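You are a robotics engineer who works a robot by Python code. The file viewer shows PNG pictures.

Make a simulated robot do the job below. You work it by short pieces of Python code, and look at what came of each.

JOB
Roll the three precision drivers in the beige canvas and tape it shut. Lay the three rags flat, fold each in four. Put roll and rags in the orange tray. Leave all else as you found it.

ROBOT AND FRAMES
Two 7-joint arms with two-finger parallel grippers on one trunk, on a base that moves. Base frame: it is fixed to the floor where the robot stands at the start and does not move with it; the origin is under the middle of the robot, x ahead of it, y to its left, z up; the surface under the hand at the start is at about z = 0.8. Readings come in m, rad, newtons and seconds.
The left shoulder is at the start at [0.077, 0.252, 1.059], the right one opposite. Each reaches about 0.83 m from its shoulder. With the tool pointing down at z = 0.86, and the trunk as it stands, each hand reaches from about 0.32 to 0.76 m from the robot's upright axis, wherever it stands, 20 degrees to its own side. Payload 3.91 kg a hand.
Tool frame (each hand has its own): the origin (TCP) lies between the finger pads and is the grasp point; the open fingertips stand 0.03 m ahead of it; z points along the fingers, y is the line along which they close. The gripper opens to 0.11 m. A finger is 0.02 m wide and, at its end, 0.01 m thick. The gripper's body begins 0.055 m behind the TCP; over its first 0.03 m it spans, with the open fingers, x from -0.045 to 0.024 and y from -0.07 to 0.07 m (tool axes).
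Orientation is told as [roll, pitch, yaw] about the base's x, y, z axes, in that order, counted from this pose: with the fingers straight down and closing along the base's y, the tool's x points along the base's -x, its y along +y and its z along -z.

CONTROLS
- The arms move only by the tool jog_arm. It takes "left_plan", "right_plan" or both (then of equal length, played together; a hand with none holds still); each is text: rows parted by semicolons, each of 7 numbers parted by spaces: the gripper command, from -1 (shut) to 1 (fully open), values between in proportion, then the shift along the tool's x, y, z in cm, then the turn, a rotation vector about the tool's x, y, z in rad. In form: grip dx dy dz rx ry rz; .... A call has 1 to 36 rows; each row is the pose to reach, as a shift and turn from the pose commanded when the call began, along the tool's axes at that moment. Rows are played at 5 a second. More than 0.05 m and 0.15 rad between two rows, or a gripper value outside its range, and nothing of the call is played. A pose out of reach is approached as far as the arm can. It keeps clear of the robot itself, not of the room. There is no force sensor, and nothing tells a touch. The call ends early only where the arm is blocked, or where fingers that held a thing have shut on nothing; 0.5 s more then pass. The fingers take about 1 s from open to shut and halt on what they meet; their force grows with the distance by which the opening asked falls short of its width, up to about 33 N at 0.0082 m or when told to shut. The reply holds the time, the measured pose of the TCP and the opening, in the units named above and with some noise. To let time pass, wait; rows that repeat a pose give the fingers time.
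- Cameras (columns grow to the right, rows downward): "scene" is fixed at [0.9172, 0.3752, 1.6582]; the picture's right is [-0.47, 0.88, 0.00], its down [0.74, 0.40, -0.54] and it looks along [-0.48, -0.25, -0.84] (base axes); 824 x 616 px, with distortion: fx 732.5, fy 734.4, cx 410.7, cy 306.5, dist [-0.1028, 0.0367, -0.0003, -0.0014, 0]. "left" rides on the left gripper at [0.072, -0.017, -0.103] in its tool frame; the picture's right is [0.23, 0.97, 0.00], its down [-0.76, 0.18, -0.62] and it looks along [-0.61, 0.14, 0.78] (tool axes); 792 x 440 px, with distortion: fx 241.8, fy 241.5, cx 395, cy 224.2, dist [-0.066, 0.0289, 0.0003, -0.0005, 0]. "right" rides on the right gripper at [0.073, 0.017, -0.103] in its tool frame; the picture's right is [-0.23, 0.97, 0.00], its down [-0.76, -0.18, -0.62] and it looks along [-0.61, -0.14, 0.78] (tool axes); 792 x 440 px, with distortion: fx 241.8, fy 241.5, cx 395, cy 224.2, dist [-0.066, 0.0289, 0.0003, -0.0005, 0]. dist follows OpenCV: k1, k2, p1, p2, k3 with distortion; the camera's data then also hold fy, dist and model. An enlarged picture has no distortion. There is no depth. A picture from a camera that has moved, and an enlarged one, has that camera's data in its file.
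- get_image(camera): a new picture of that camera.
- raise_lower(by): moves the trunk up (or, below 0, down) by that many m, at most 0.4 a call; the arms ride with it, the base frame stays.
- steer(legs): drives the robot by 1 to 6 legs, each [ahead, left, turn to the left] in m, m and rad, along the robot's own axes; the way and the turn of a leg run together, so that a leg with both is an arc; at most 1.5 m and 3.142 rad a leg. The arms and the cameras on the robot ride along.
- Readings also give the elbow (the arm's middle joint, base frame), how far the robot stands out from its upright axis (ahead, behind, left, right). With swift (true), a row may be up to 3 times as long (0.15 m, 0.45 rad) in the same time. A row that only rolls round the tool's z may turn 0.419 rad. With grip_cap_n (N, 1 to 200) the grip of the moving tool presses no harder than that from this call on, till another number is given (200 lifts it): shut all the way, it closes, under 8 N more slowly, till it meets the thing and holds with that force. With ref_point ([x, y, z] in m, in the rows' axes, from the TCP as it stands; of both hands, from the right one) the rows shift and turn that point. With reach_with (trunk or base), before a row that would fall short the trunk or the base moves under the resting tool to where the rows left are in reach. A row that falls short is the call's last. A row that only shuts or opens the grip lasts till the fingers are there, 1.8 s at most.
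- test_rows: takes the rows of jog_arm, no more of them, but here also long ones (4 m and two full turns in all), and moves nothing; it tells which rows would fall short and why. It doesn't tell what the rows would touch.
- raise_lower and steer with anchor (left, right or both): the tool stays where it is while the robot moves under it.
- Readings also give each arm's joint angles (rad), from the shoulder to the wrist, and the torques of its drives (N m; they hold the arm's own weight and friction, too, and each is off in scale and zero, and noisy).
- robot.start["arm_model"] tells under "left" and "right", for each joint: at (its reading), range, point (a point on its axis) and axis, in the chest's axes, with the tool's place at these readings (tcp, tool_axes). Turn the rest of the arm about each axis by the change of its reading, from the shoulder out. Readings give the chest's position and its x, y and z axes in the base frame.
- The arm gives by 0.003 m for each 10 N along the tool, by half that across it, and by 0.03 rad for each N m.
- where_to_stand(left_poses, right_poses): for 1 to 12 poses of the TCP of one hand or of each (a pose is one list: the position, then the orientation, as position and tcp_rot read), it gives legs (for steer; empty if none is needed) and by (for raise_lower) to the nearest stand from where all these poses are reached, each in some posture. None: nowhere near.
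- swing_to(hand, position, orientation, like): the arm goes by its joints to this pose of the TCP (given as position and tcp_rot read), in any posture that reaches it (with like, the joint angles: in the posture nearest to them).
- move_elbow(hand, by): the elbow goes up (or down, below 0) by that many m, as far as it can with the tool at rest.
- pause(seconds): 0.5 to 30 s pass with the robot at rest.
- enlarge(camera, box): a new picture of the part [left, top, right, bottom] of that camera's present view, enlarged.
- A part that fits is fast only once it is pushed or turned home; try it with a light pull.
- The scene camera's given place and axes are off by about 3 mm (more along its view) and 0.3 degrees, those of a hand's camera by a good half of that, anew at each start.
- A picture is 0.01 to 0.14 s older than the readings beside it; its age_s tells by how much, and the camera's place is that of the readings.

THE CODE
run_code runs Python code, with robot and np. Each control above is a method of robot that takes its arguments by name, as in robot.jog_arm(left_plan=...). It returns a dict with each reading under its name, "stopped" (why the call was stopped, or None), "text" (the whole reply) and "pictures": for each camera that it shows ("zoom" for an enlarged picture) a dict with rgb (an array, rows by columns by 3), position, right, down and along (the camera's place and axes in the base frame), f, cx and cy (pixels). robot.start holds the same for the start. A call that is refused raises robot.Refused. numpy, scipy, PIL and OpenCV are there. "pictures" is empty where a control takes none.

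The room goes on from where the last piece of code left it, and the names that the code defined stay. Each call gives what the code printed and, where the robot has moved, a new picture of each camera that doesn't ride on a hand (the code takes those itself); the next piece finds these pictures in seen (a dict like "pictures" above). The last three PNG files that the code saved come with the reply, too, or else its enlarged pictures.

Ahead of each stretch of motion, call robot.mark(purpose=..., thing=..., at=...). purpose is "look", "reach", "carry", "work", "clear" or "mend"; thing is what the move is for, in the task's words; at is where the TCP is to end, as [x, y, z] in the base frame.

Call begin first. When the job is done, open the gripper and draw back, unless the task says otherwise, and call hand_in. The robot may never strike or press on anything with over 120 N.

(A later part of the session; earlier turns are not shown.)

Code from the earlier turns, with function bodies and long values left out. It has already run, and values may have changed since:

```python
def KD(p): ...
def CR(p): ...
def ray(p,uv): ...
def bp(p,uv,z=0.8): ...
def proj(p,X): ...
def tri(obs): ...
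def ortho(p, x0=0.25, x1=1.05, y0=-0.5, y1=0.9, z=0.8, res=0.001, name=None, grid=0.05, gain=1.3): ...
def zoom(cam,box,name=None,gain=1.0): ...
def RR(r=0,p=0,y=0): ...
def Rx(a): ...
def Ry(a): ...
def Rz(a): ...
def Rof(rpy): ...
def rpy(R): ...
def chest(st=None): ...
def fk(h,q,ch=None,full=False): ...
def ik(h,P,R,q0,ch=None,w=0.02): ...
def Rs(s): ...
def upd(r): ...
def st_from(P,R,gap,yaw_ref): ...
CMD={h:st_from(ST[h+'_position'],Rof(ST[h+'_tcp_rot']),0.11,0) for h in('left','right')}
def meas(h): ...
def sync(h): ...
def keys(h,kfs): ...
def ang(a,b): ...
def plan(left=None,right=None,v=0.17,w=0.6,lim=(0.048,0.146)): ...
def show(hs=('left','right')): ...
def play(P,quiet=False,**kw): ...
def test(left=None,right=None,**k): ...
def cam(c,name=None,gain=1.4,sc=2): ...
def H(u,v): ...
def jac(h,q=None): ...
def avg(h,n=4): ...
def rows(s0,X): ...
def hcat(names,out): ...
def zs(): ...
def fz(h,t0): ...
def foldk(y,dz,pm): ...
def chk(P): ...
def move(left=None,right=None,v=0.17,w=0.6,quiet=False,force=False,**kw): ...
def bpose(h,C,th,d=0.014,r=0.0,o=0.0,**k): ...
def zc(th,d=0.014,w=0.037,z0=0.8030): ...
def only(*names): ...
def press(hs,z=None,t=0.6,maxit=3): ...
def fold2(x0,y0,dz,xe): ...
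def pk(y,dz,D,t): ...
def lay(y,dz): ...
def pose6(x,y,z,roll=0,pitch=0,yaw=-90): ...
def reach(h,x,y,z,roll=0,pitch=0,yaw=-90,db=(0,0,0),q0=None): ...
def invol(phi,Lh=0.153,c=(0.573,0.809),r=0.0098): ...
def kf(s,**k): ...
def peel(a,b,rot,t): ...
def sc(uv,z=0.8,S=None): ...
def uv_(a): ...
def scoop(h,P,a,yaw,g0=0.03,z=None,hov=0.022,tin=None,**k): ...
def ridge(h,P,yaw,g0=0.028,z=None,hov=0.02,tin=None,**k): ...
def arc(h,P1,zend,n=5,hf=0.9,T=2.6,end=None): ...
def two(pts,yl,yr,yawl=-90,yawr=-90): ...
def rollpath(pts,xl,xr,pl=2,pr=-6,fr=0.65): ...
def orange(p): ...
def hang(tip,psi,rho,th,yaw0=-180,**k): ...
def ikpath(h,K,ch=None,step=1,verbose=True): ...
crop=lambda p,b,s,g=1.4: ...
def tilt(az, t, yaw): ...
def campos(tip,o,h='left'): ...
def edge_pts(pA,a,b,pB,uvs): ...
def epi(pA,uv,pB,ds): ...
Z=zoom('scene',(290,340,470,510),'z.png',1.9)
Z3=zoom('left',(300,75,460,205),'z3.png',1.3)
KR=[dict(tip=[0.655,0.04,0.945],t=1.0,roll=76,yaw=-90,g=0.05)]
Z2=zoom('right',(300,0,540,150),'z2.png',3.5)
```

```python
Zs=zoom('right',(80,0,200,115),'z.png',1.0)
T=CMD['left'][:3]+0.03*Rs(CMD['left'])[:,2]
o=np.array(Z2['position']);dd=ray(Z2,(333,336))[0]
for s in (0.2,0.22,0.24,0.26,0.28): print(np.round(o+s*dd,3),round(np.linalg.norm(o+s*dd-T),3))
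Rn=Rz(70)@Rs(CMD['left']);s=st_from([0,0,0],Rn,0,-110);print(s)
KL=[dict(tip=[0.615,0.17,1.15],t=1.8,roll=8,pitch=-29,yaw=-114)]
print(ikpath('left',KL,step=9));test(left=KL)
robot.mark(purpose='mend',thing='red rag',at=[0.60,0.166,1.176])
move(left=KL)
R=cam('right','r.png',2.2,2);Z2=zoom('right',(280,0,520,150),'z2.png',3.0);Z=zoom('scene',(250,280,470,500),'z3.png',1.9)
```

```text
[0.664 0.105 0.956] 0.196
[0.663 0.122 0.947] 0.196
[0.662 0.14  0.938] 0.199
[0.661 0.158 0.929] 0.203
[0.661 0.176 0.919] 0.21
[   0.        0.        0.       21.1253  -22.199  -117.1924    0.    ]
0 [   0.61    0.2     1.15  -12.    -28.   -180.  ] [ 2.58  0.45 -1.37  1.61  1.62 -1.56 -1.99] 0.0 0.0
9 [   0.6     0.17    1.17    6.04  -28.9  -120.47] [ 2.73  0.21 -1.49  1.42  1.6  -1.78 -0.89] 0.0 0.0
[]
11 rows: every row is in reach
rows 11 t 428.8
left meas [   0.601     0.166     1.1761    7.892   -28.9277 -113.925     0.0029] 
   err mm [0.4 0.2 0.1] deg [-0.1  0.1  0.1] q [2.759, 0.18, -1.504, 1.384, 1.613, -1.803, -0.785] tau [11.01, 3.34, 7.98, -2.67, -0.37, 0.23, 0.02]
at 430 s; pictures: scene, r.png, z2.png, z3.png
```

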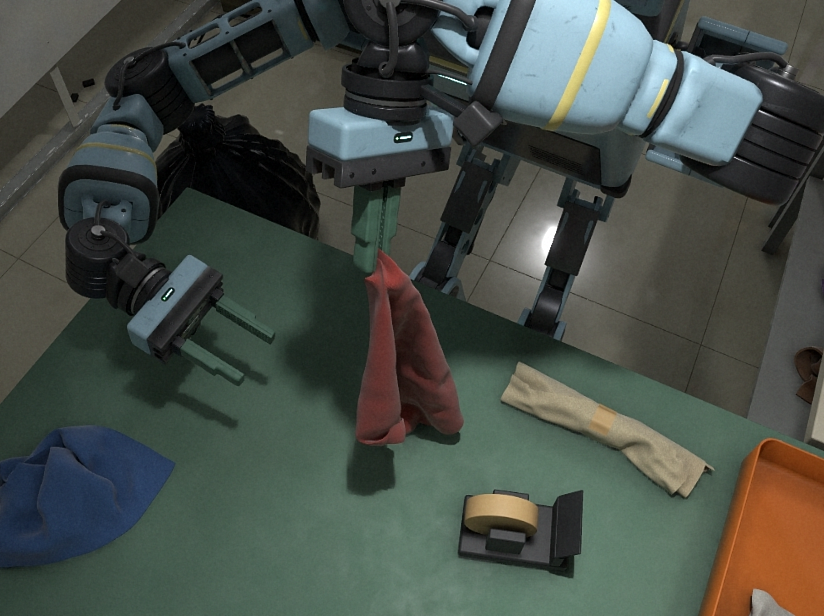

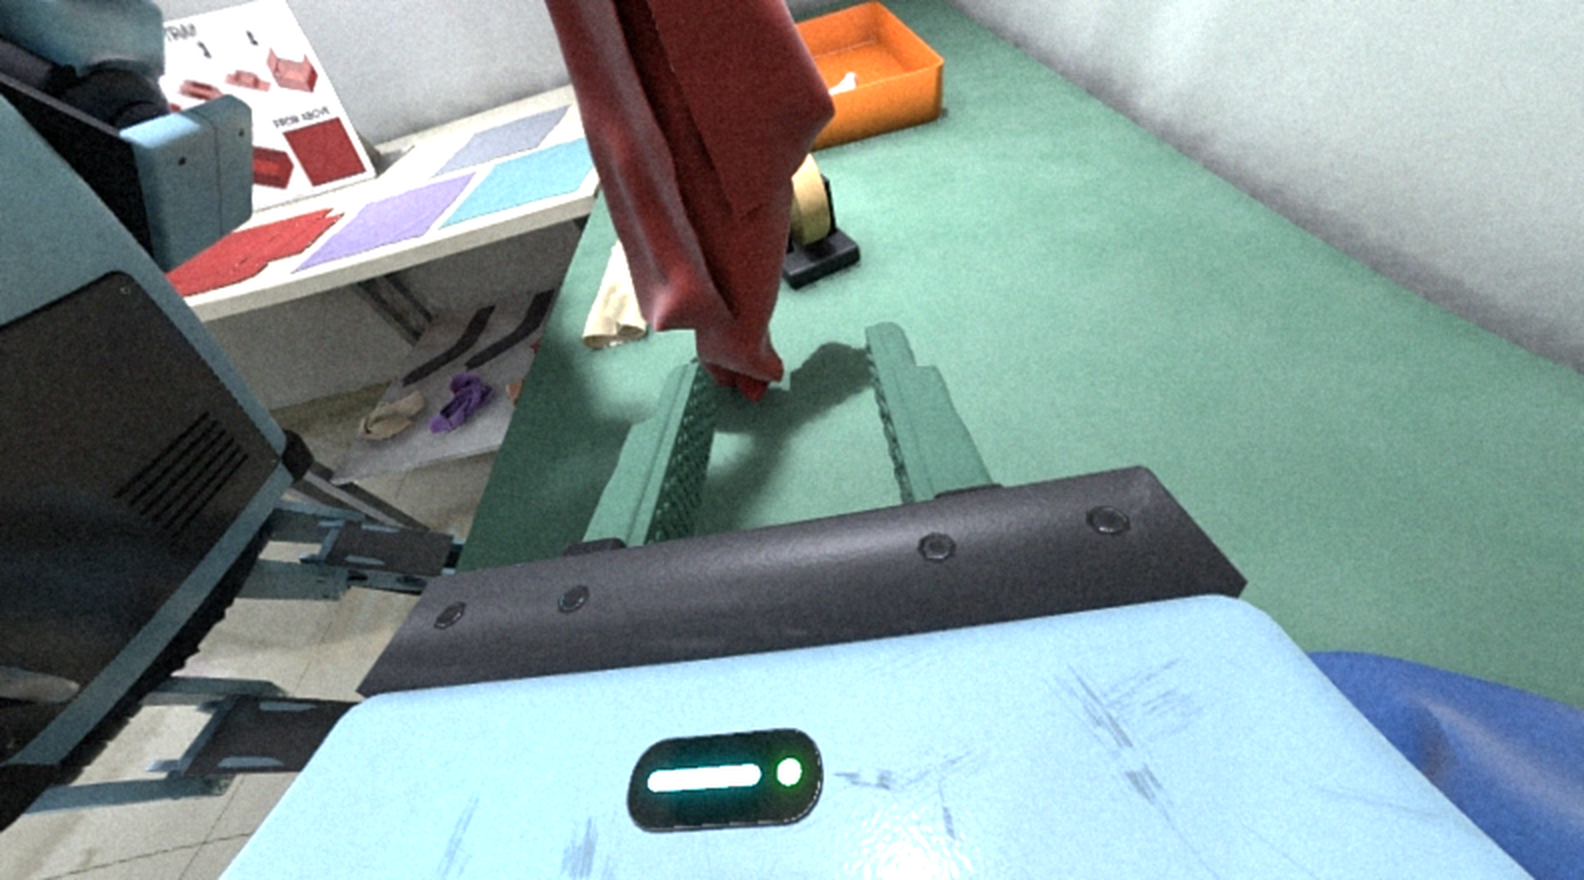

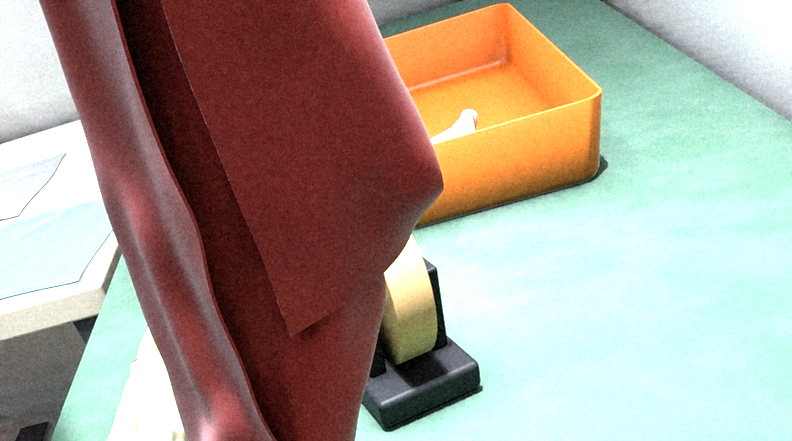

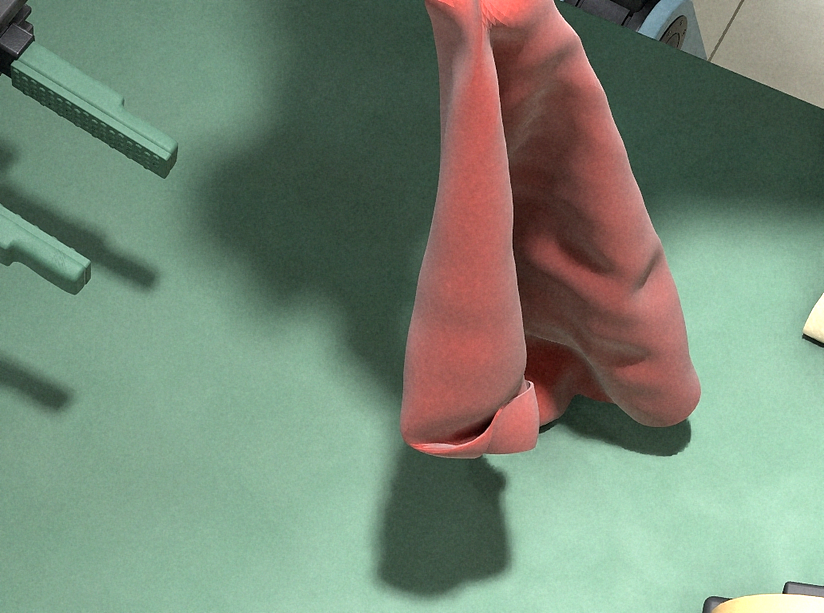

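```python
KL=[dict(tip=[0.635,0.17,1.26],t=0.8,roll=4,pitch=-42,yaw=-112)]
KR=[dict(tip=[0.655,0.03,1.035],t=0.8,roll=80,yaw=-90,g=0.05)]
print(ikpath('left',KL,step=9));test(left=KL,right=KR)
robot.mark(purpose='mend',thing='red rag',at=[0.615,0.168,1.282])
move(left=KL,right=KR)
import time;time.sleep(1.0)
R=cam('right','r.png',2.2,2);Z2=zoom('right',(260,0,540,200),'z2.png',2.5);Z=zoom('scene',(200,220,480,500),'z3.png',1.9)
```

```text
0 [   0.6     0.17    1.18    8.    -29.   -114.  ] [ 2.75  0.18 -1.51  1.4   1.61 -1.8  -0.78] 0.0 0.0
[]
4 rows: every row is in reach
rows 4 t 431.5
left meas [   0.6153    0.1678    1.2822    4.0626  -42.1596 -112.1972    0.0029] 
   err mm [ 0.3 -0.1 -0. ] deg [ 0.1 -0.2 -0.2] q [2.892, 0.154, -1.459, 1.215, 1.508, -1.744, -0.902] tau [10.33, 3.93, 6.49, -3.24, -0.52, 0.47, -0.01]
right meas [  0.6541  -0.0001   1.0406  79.9274  -0.6603 -90.7724   0.0499] 
   err mm [-0.9 -0.6  0.4] deg [-0.1 -0.7 -0.8] q [1.901, 0.773, -1.115, 1.443, -0.579, 1.051, -1.161] tau [17.73, 1.55, 8.49, 0.64, 0.99, -0.37, -0.15]
at 435 s; pictures: scene, r.png, z2.png, z3.png
```

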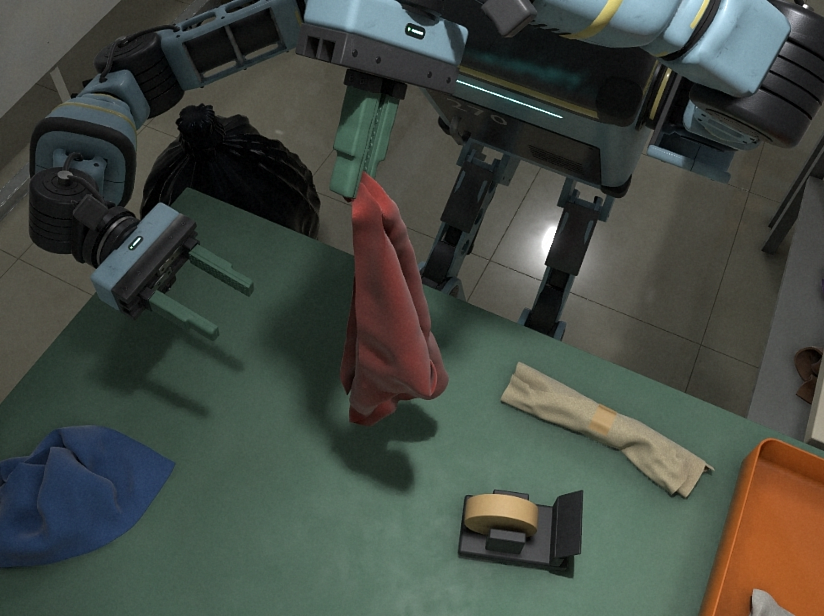

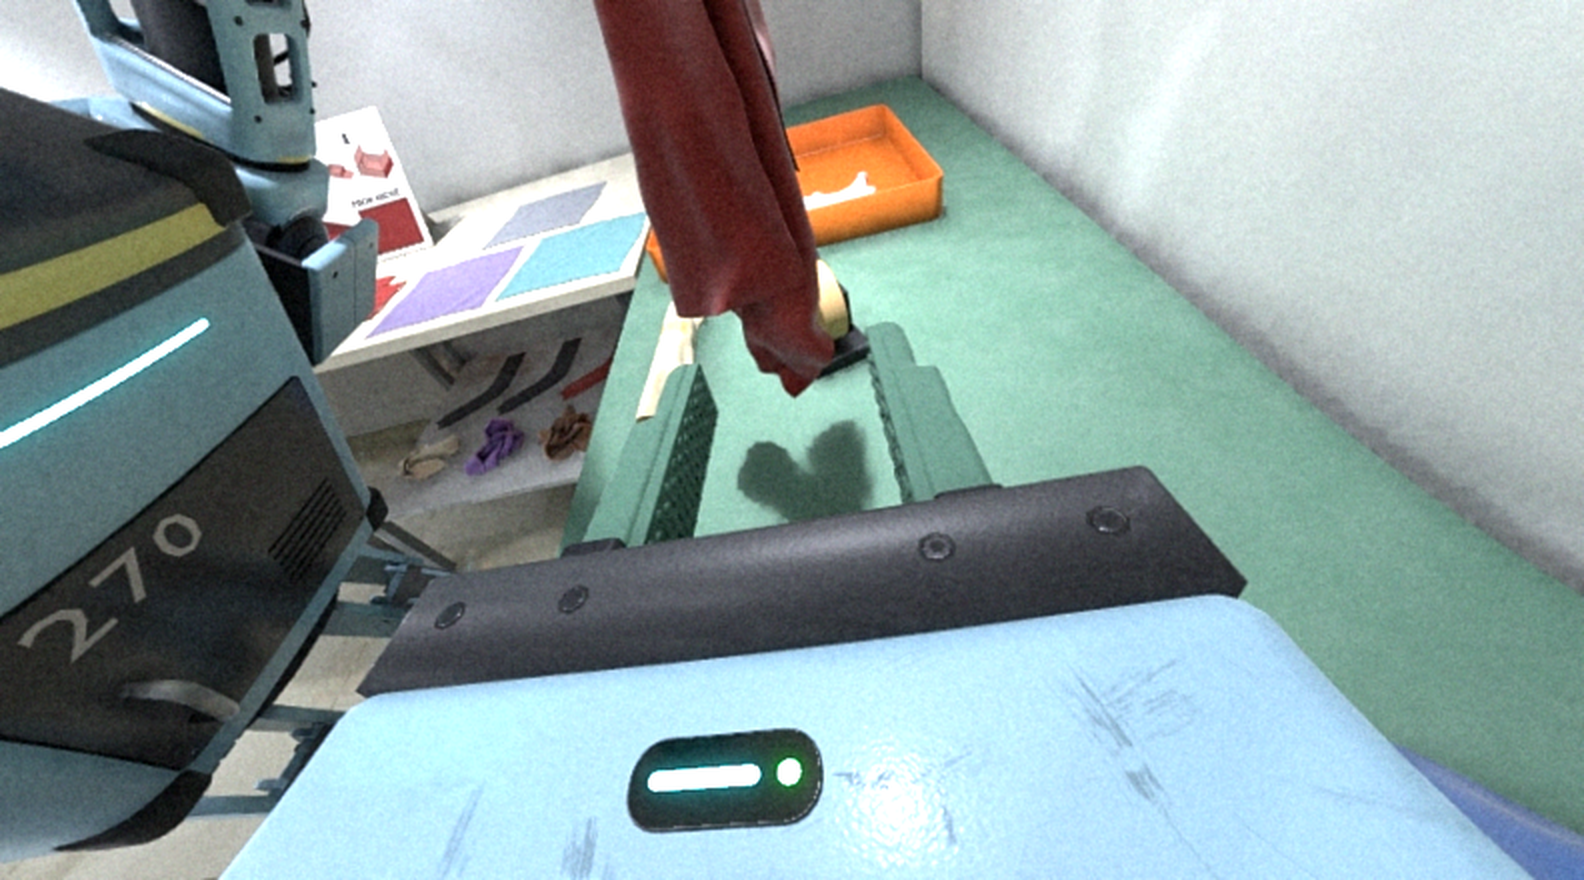

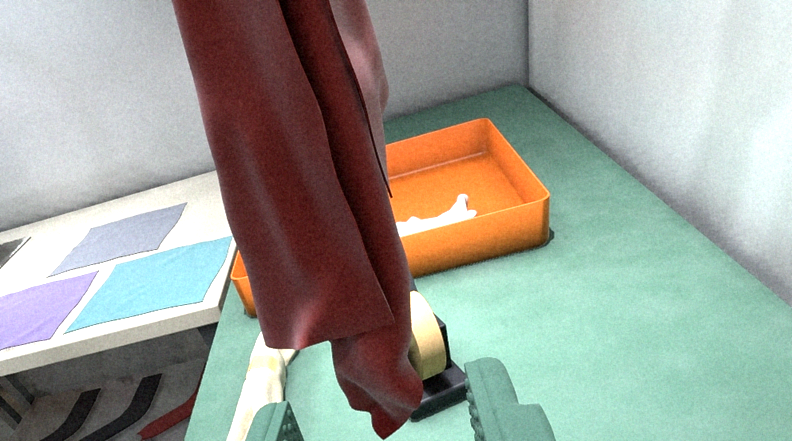

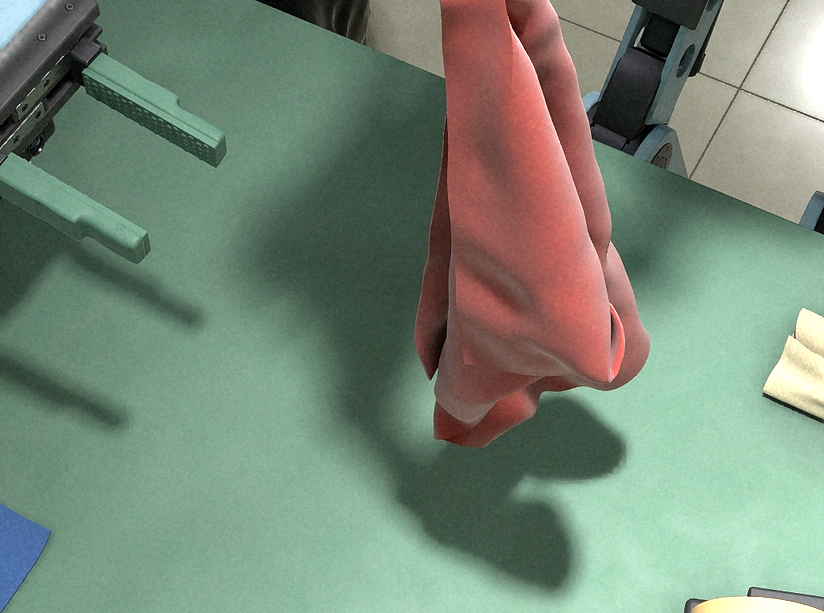

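```python
T=CMD['left'][:3]+0.03*Rs(CMD['left'])[:,2]
for n,a,b in (('V',(465,364),(392,198)),('U',(431,380),(394,324)),('X',(436,438),(385,440))):
    P,e=tri([(Z,a),(Z2,b)]);print(n,np.round(P,4),e,round(np.linalg.norm(P-T),3))
Z4=zoom('right',(360,20,450,110),'z.png',3.5)
Z5=zoom('scene',(330,330,420,420),'z2.png',2.2)
L=cam('left','l.png',1.5,2)
```

```text
V [0.6649 0.19   1.0355] [0.0006, 0.0006] 0.227
U [0.6553 0.1641 0.9816] [0.003, 0.003] 0.279
X [0.6414 0.1583 0.9008] [0.0127, 0.0127] 0.359
at 435 s; pictures: z.png, z2.png, l.png
```

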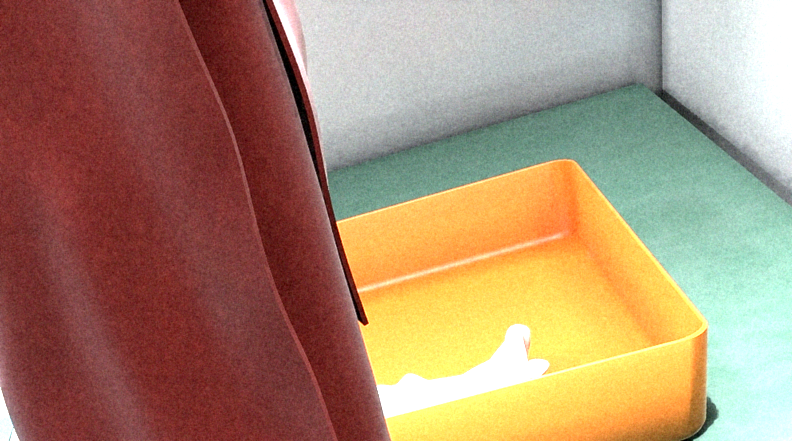

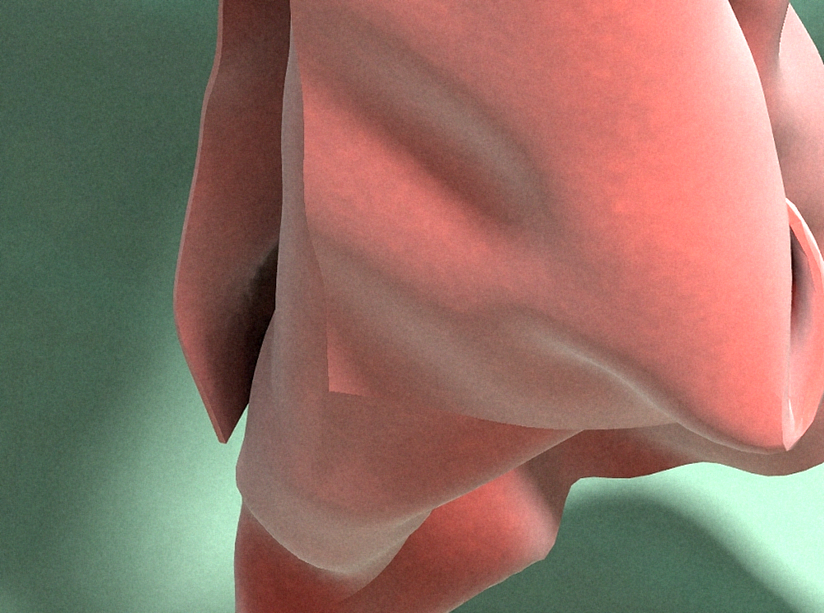

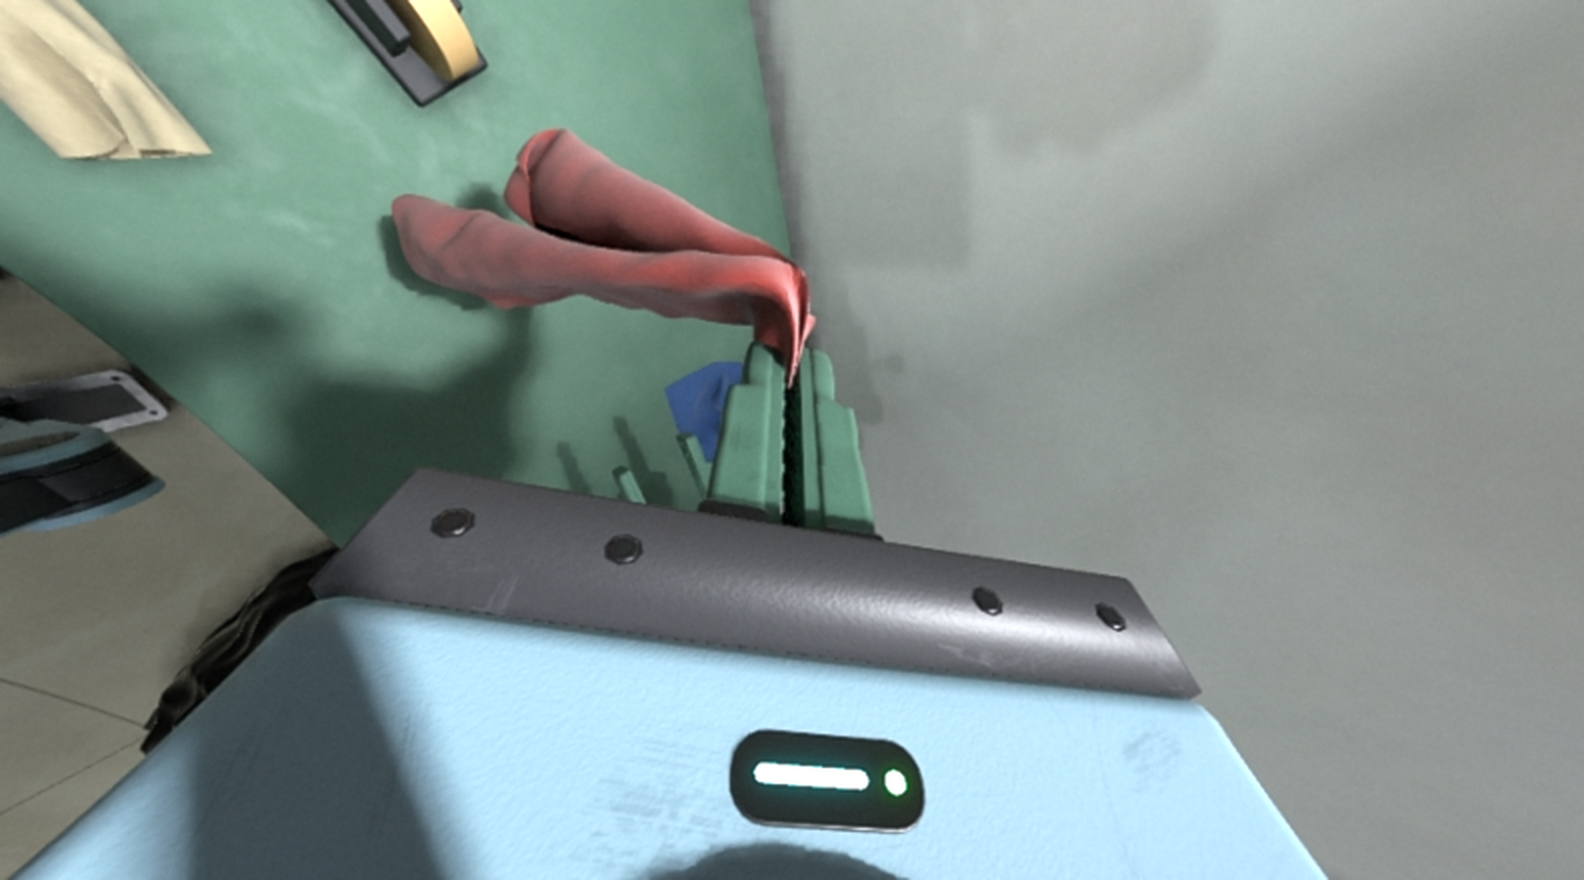

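```python
Z4=zoom('right',(340,135,450,210),'z.png',3.0)
Z5=zoom('scene',(330,370,410,440),'z2.png',2.4)
```

```text
at 435 s; pictures: z.png, z2.png
```

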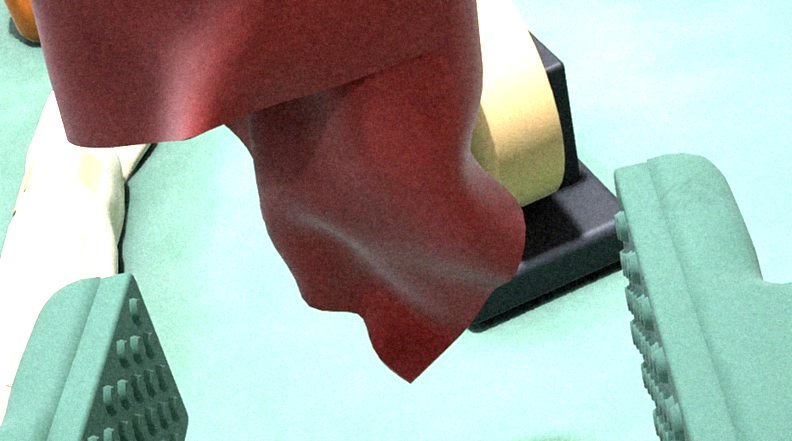

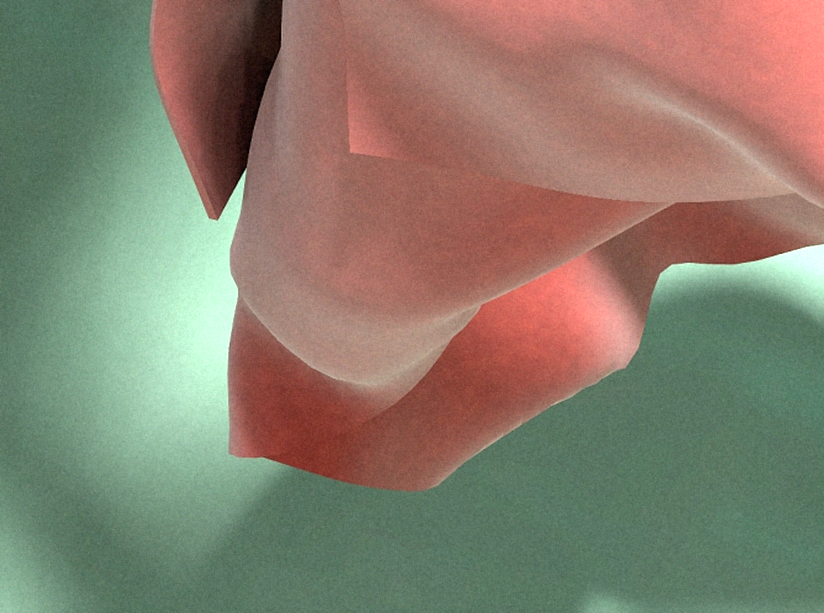

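```python
for b in ((411,382),(305,303),(360,314),(525,240),(500,285)):
    print(b,[ (a,np.round(tri([(Z5,a),(Z4,b)])[0],3),tri([(Z5,a),(Z4,b)])[1][0]) for a in ((230,453),(432,490),(627,367),(375,385),(665,266))])
print(np.round(epi(Z4,(411,382),Z5,np.arange(0.28,0.42,0.02)),3))
```

```text
(411, 382) [((230, 453), array([0.643, 0.158, 0.901]), 0.0115), ((432, 490), array([0.635, 0.179, 0.884]), 0.0061), ((627, 367), array([0.621, 0.191, 0.879]), 0.0077), ((375, 385), array([0.634, 0.167, 0.895]), 0.0027), ((665, 266), array([0.615, 0.189, 0.884]), 0.0145)]
(305, 303) [((230, 453), array([0.637, 0.162, 0.923]), 0.0247), ((432, 490), array([0.628, 0.183, 0.907]), 0.0205), ((627, 367), array([0.613, 0.196, 0.901]), 0.0076), ((375, 385), array([0.627, 0.173, 0.917]), 0.0166), ((665, 266), array([0.607, 0.195, 0.905]), 0.0008)]
(360, 314) [((230, 453), array([0.642, 0.162, 0.918]), 0.0182), ((432, 490), array([0.634, 0.183, 0.903]), 0.0136), ((627, 367), array([0.62 , 0.196, 0.898]), 0.0003), ((375, 385), array([0.633, 0.172, 0.913]), 0.0099), ((665, 266), array([0.614, 0.194, 0.902]), 0.0065)]
(525, 240) [((230, 453), array([0.666, 0.166, 0.933]), 0.0004), ((432, 490), array([0.66 , 0.187, 0.92 ]), 0.0055), ((627, 367), array([0.648, 0.198, 0.918]), 0.019), ((375, 385), array([0.658, 0.176, 0.929]), 0.0083), ((665, 266), array([0.642, 0.195, 0.923]), 0.0253)]
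(500, 285) [((230, 453), array([0.66 , 0.164, 0.923]), 0.0025), ((432, 490), array([0.654, 0.184, 0.909]), 0.0033), ((627, 367), array([0.641, 0.195, 0.906]), 0.017), ((375, 385), array([0.652, 0.173, 0.919]), 0.0063), ((665, 266), array([0.635, 0.193, 0.912]), 0.0234)]
[[  0.639   0.117   0.943  -5.049  69.134]
 [  0.637   0.131   0.929 113.892 152.231]
 [  0.635   0.146   0.916 230.337 233.584]
 [  0.632   0.161   0.902 344.362 313.247]
 [  0.63    0.176   0.889 456.043 391.272]
 [  0.628   0.19    0.876 565.45  467.708]
 [  0.625   0.205   0.862 672.653 542.605]]
at 435 s; pictures: none, as the robot has not moved
```

```python
ZX=Z4
KR=[dict(tip=[0.638,0.085,0.935],t=0.8,roll=79,g=0.062),dict(tip=[0.632,0.135,0.908],t=0.6,roll=78,g=0.066)]
print(ikpath('right',KR,step=7));test(right=KR+[dict(tip=[0.632,0.21,0.893])])
robot.mark(purpose='reach',thing='red rag lowest corner',at=[0.632,0.18,0.9])
move(right=KR)
Z4=zoom('right',(290,60,500,215),'z.png',2.5)
```

```text
0 [  0.66   0.     1.04  80.     0.   -90.  ] [ 1.89  0.77 -1.12  1.43 -0.58  1.05 -1.18] 0.0 0.0
7 [  0.63   0.11   0.91  78.     0.   -90.  ] [ 1.71  0.62 -1.23  1.51 -0.71  0.78 -1.27] 0.0 0.0
[]
10 rows: every row is in reach
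rows 7 t 436.9
right meas [  0.6321   0.1055   0.9145  78.0943   0.4344 -89.4473   0.065 ] 
   err mm [ 0.1 -0.2  0.3] deg [0.1 0.4 0.6] q [1.73, 0.621, -1.236, 1.524, -0.707, 0.778, -1.262] tau [18.15, 0.59, 8.35, 1.08, 0.76, -0.25, -0.08]
at 437 s; pictures: scene, z.png
```

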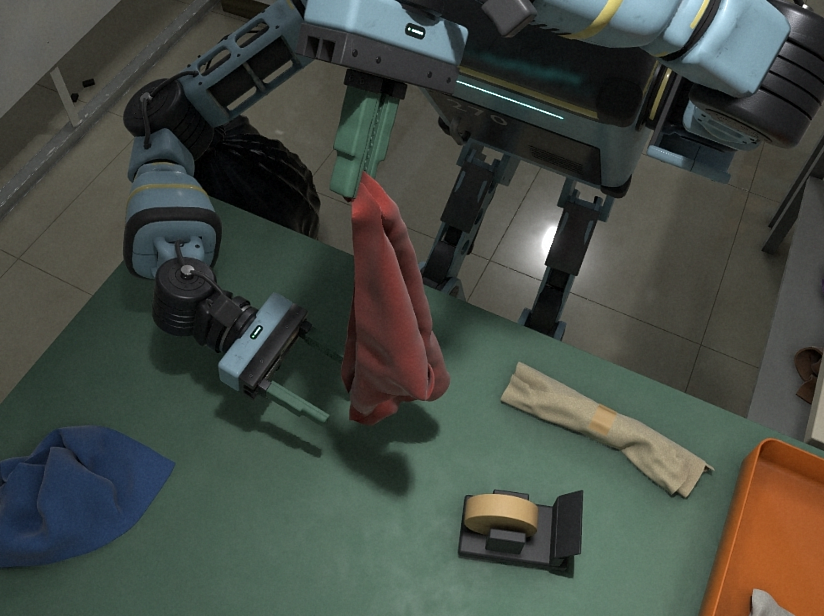

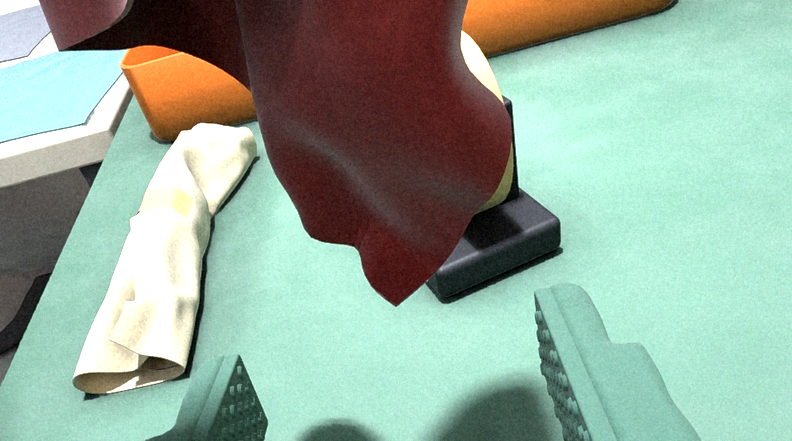

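```python
for a,b in (((411,382),(396,306)),((305,303),(310,237)),((360,314),(356,247)),((500,285),(485,205)),((525,240),(511,130))):
    P,e=tri([(ZX,a),(Z4,b)]);print(np.round(P,4),e,round(np.linalg.norm(P-T),3))
```

```text
[0.6321 0.1599 0.9033] [0.0003, 0.0003] 0.357
[0.6094 0.187  0.9121] [0.0011, 0.0011] 0.349
[0.6224 0.1811 0.9096] [0.0006, 0.0006] 0.351
[0.658  0.1668 0.9214] [0.0, 0.0] 0.339
[0.665  0.1546 0.9426] [0.001, 0.001] 0.319
at 437 s; pictures: none, as the robot has not moved
```

```python
robot.mark(purpose='reach',thing='red rag lowest corner',at=[0.635,0.161,0.913])
move(right=[dict(tip=[0.635,0.190,0.9075],t=0.6),dict(g=0.013,t=0.8),dict(g=0,t=0.2)])
Z4=zoom('right',(290,60,500,215),'z.png',2.5);Z5=zoom('scene',(300,350,420,450),'z2.png',2.2)
```

```text
rows 8 t 440.3
right meas [  0.6349   0.1611   0.9146  77.9797   0.4291 -89.4515   0.0019] 
   err mm [-0.1  0.4  0.9] deg [-0.   0.4  0.5] q [1.768, 0.497, -1.297, 1.471, -0.731, 0.696, -1.23] tau [18.74, -0.01, 8.53, 1.46, 0.76, -0.25, -0.1]
at 441 s; pictures: scene, z.png, z2.png
```

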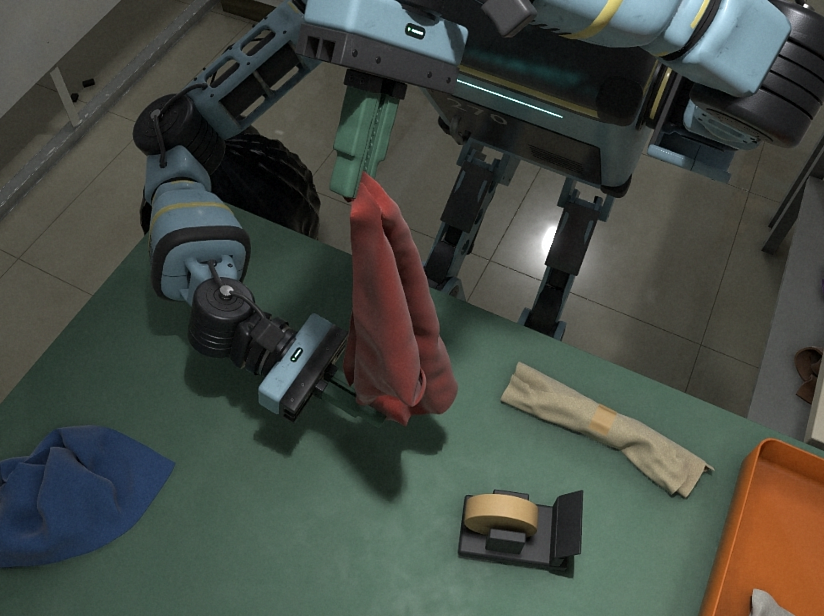

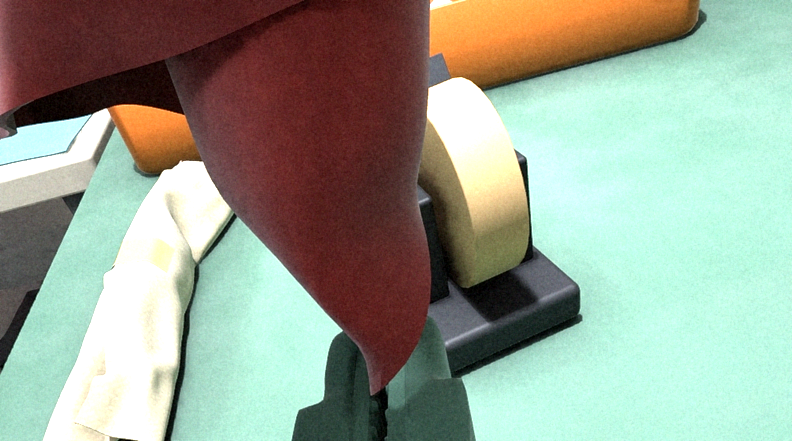

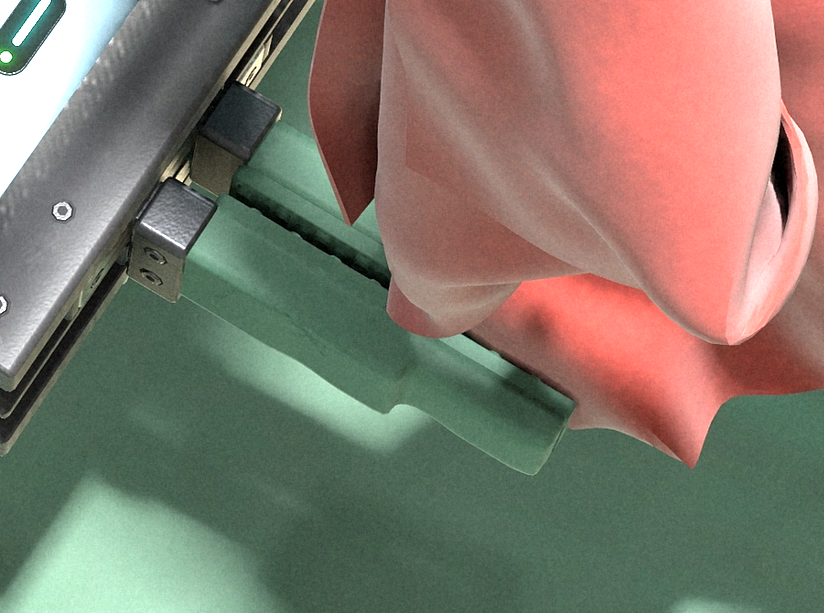

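```python
KL=[];KR=[]
for a,ym,zm,xm,t,yl,pl,rl in ((25,0.16,1.09,0.645,0.8,-135,-38,-2),(55,0.13,1.085,0.66,0.8,-162,-30,-8),(90,0.10,1.07,0.68,1.0,-188,-24,-8)):
    u=np.array([0,np.sin(np.radians(a)),np.cos(np.radians(a))]);M=np.array([xm,ym,zm]);hl=0.172+0.003*a/90
    ro=78-a*0.75;pr=-a*0.25
    Rr=Rs(np.array([0,0,0,ro,pr,-90,0]))
    KL.append(dict(tip=M+hl*u,yaw=yl,pitch=pl,roll=rl,t=t))
    KR.append(dict(tip=M-hl*u-0.01*Rr[:,0]+0.015*Rr[:,2],roll=ro,pitch=pr,t=t))
test(left=KL,right=KR)
robot.mark(purpose='work',thing='red rag',at=[0.67,0.28,1.097])
move(left=KL,right=KR)
S=cam('scene','s.png',1.5,2);R=cam('right','r.png',1.8,1.5);L=cam('left','l.png',1.3,1.5)
```

```text
13 rows: every row is in reach
rows 13 t 443.8
left meas [   0.6682    0.2791    1.0965   -7.9092  -23.8278 -188.172     0.0029] 
   err mm [ 0.3 -0.1 -0.6] deg [ 0.1  0.2 -0.2] q [2.512, 0.553, -1.457, 1.499, 1.604, -1.545, -2.342] tau [12.99, -1.49, 9.9, -2.05, -0.12, 0.3, 0.06]
right meas [  0.6748  -0.0882   1.082   10.615  -22.3824 -90.2722   0.0019] 
   err mm [-0.3 -0.6  0.1] deg [ 0.1  0.1 -0.3] q [2.615, 0.728, -1.665, 1.511, -1.377, 1.407, -0.798] tau [16.84, -2.95, 8.03, -2.78, -0.01, -0.39, -0.1]
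at 446 s; pictures: scene, s.png, r.png, l.png
```

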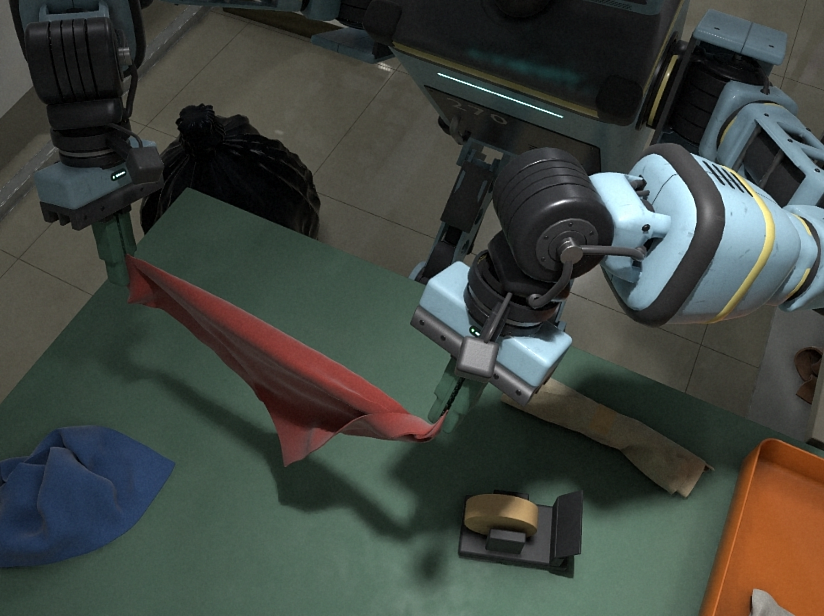

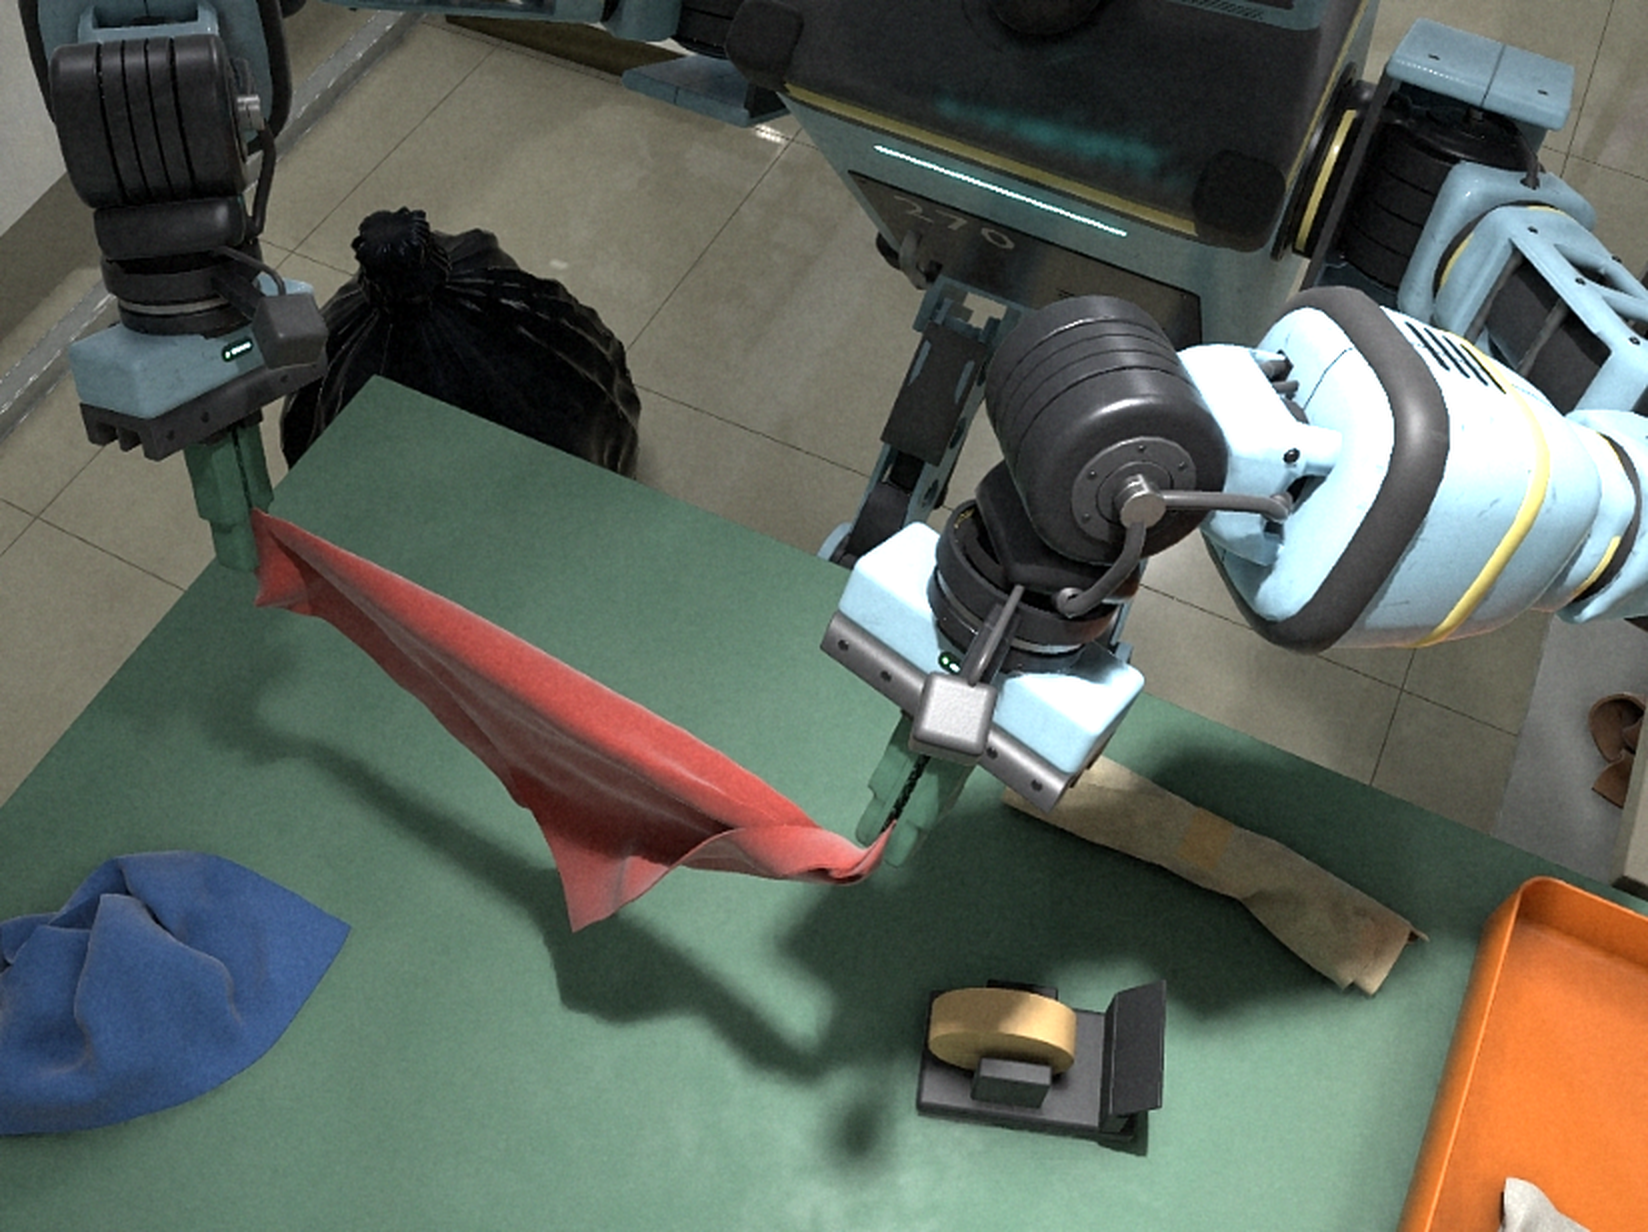

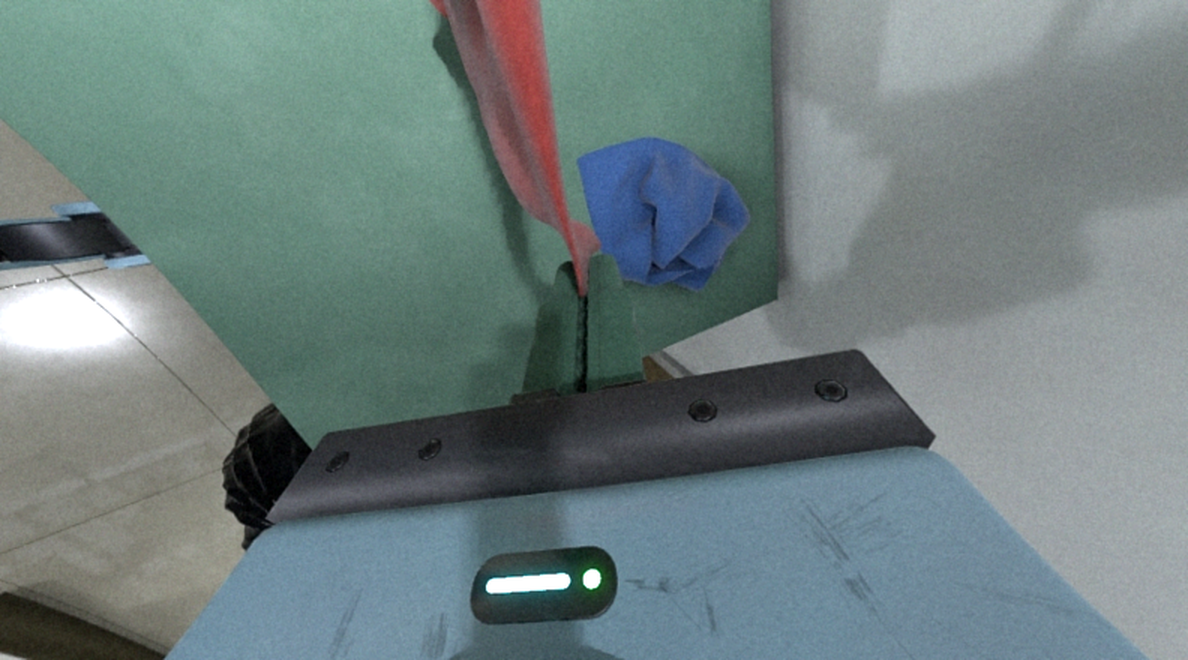

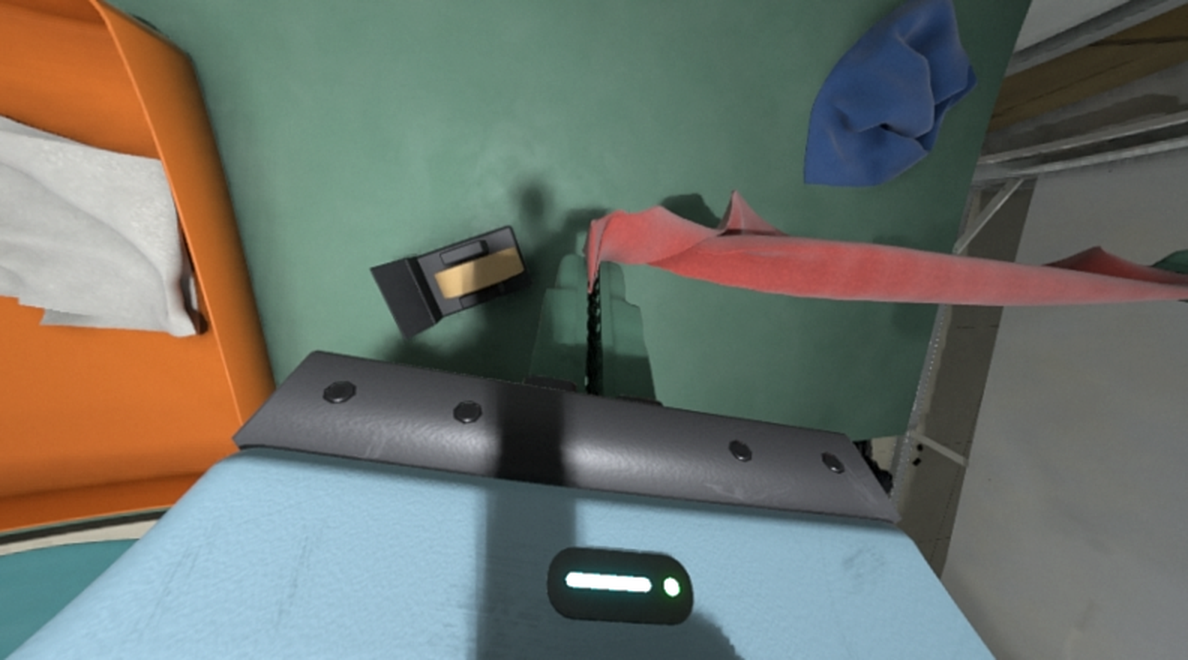

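```python
Z4=zoom('right',(250,0,450,190),'z.png',2.2);Z5=zoom('scene',(110,240,470,490),'z2.png',1.9);Z6=zoom('left',(380,100,700,230),'z3.png',1.4)
print('V',tri([(S,H(573,931)),(L,(735/1.5,191/1.5))]))
```

```text
V (array([0.739 , 0.1327, 0.9273]), [0.001, 0.001])
at 446 s; pictures: z.png, z2.png, z3.png
```

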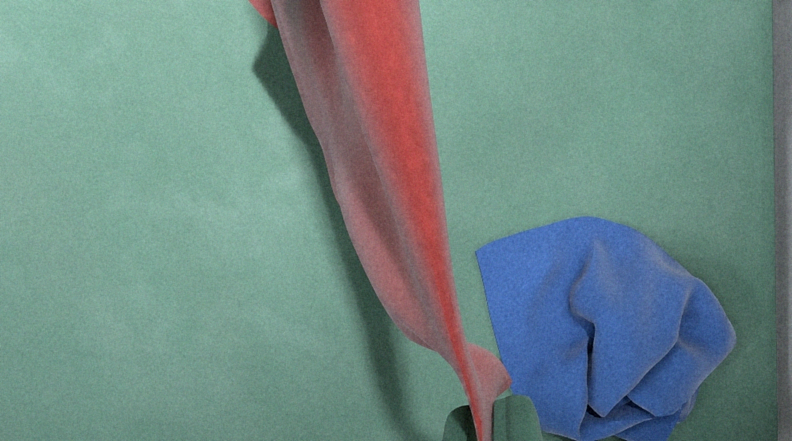

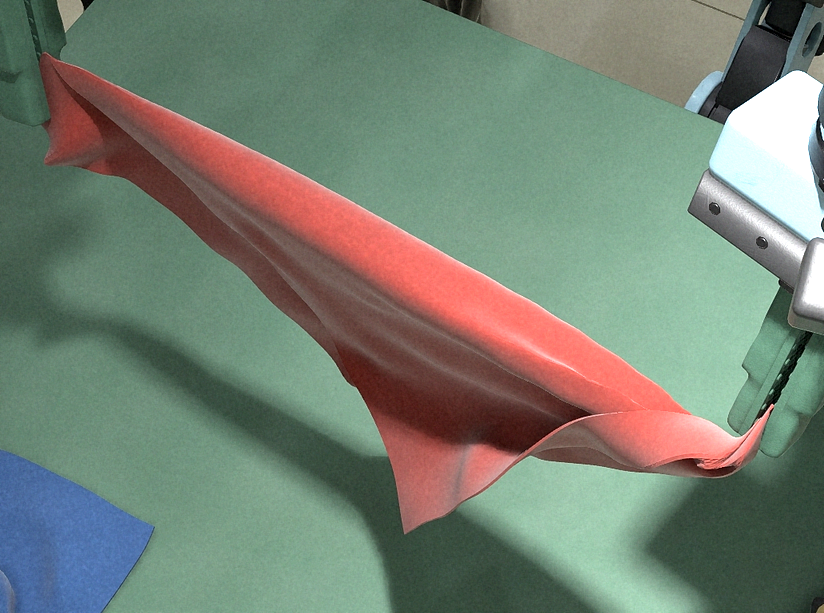

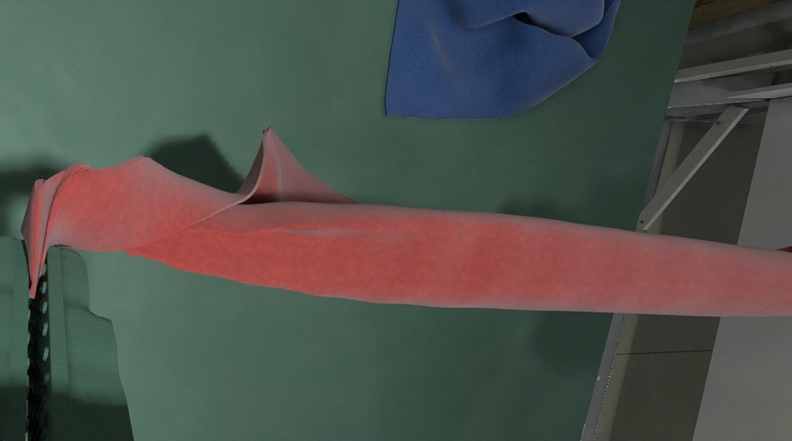

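```python
pts=[(0.60,1.055,-20,0.245,0.8),(0.535,0.995,-12,0.215,0.8),(0.555,0.935,-8,0.21,0.6),(0.62,0.865,-5,0.21,0.6),(0.69,0.825,-5,0.21,0.6),(0.735,0.812,-8,0.208,0.6)]
KL=[dict(tip=[x,y,z+0.008],pitch=p,roll=-8,yaw=-188,t=t) for x,z,p,y,t in pts]
KR=[dict(tip=[x,y-0.356,z-0.004*(z>0.83)],pitch=p,roll=8,yaw=-90,t=t) for x,z,p,y,t in pts]
test(left=KL,right=KR)
robot.mark(purpose='work',thing='red rag',at=[0.731,0.212,0.85])
move(left=KL,right=KR)
S=cam('scene','s.png',1.5,2);R=cam('right','r.png',1.8,1.5);L=cam('left','l.png',1.3,1.5)
```

```text
20 rows: every row is in reach
rows 20 t 450.0
left meas [   0.731     0.2116    0.8496   -8.1368   -8.1197 -187.9761    0.0029] 
   err mm [ 0.1 -0.6  0.2] deg [-0.1 -0.1  0. ] q [2.135, 0.244, -1.611, 1.04, 1.583, -1.328, -2.498] tau [15.2, 0.82, 8.22, -0.49, -0.06, 0.36, 0.09]
right meas [  0.7303  -0.1525   0.8414   8.2786  -7.7594 -89.9339   0.0019] 
   err mm [-0.6 -0.3 -0. ] deg [0.3 0.2 0.1] q [2.18, 0.653, -1.723, 1.147, -1.424, 1.278, -1.107] tau [19.91, 0.12, 7.5, -1.36, 0.1, -0.16, -0.05]
at 450 s; pictures: scene, s.png, r.png, l.png
```

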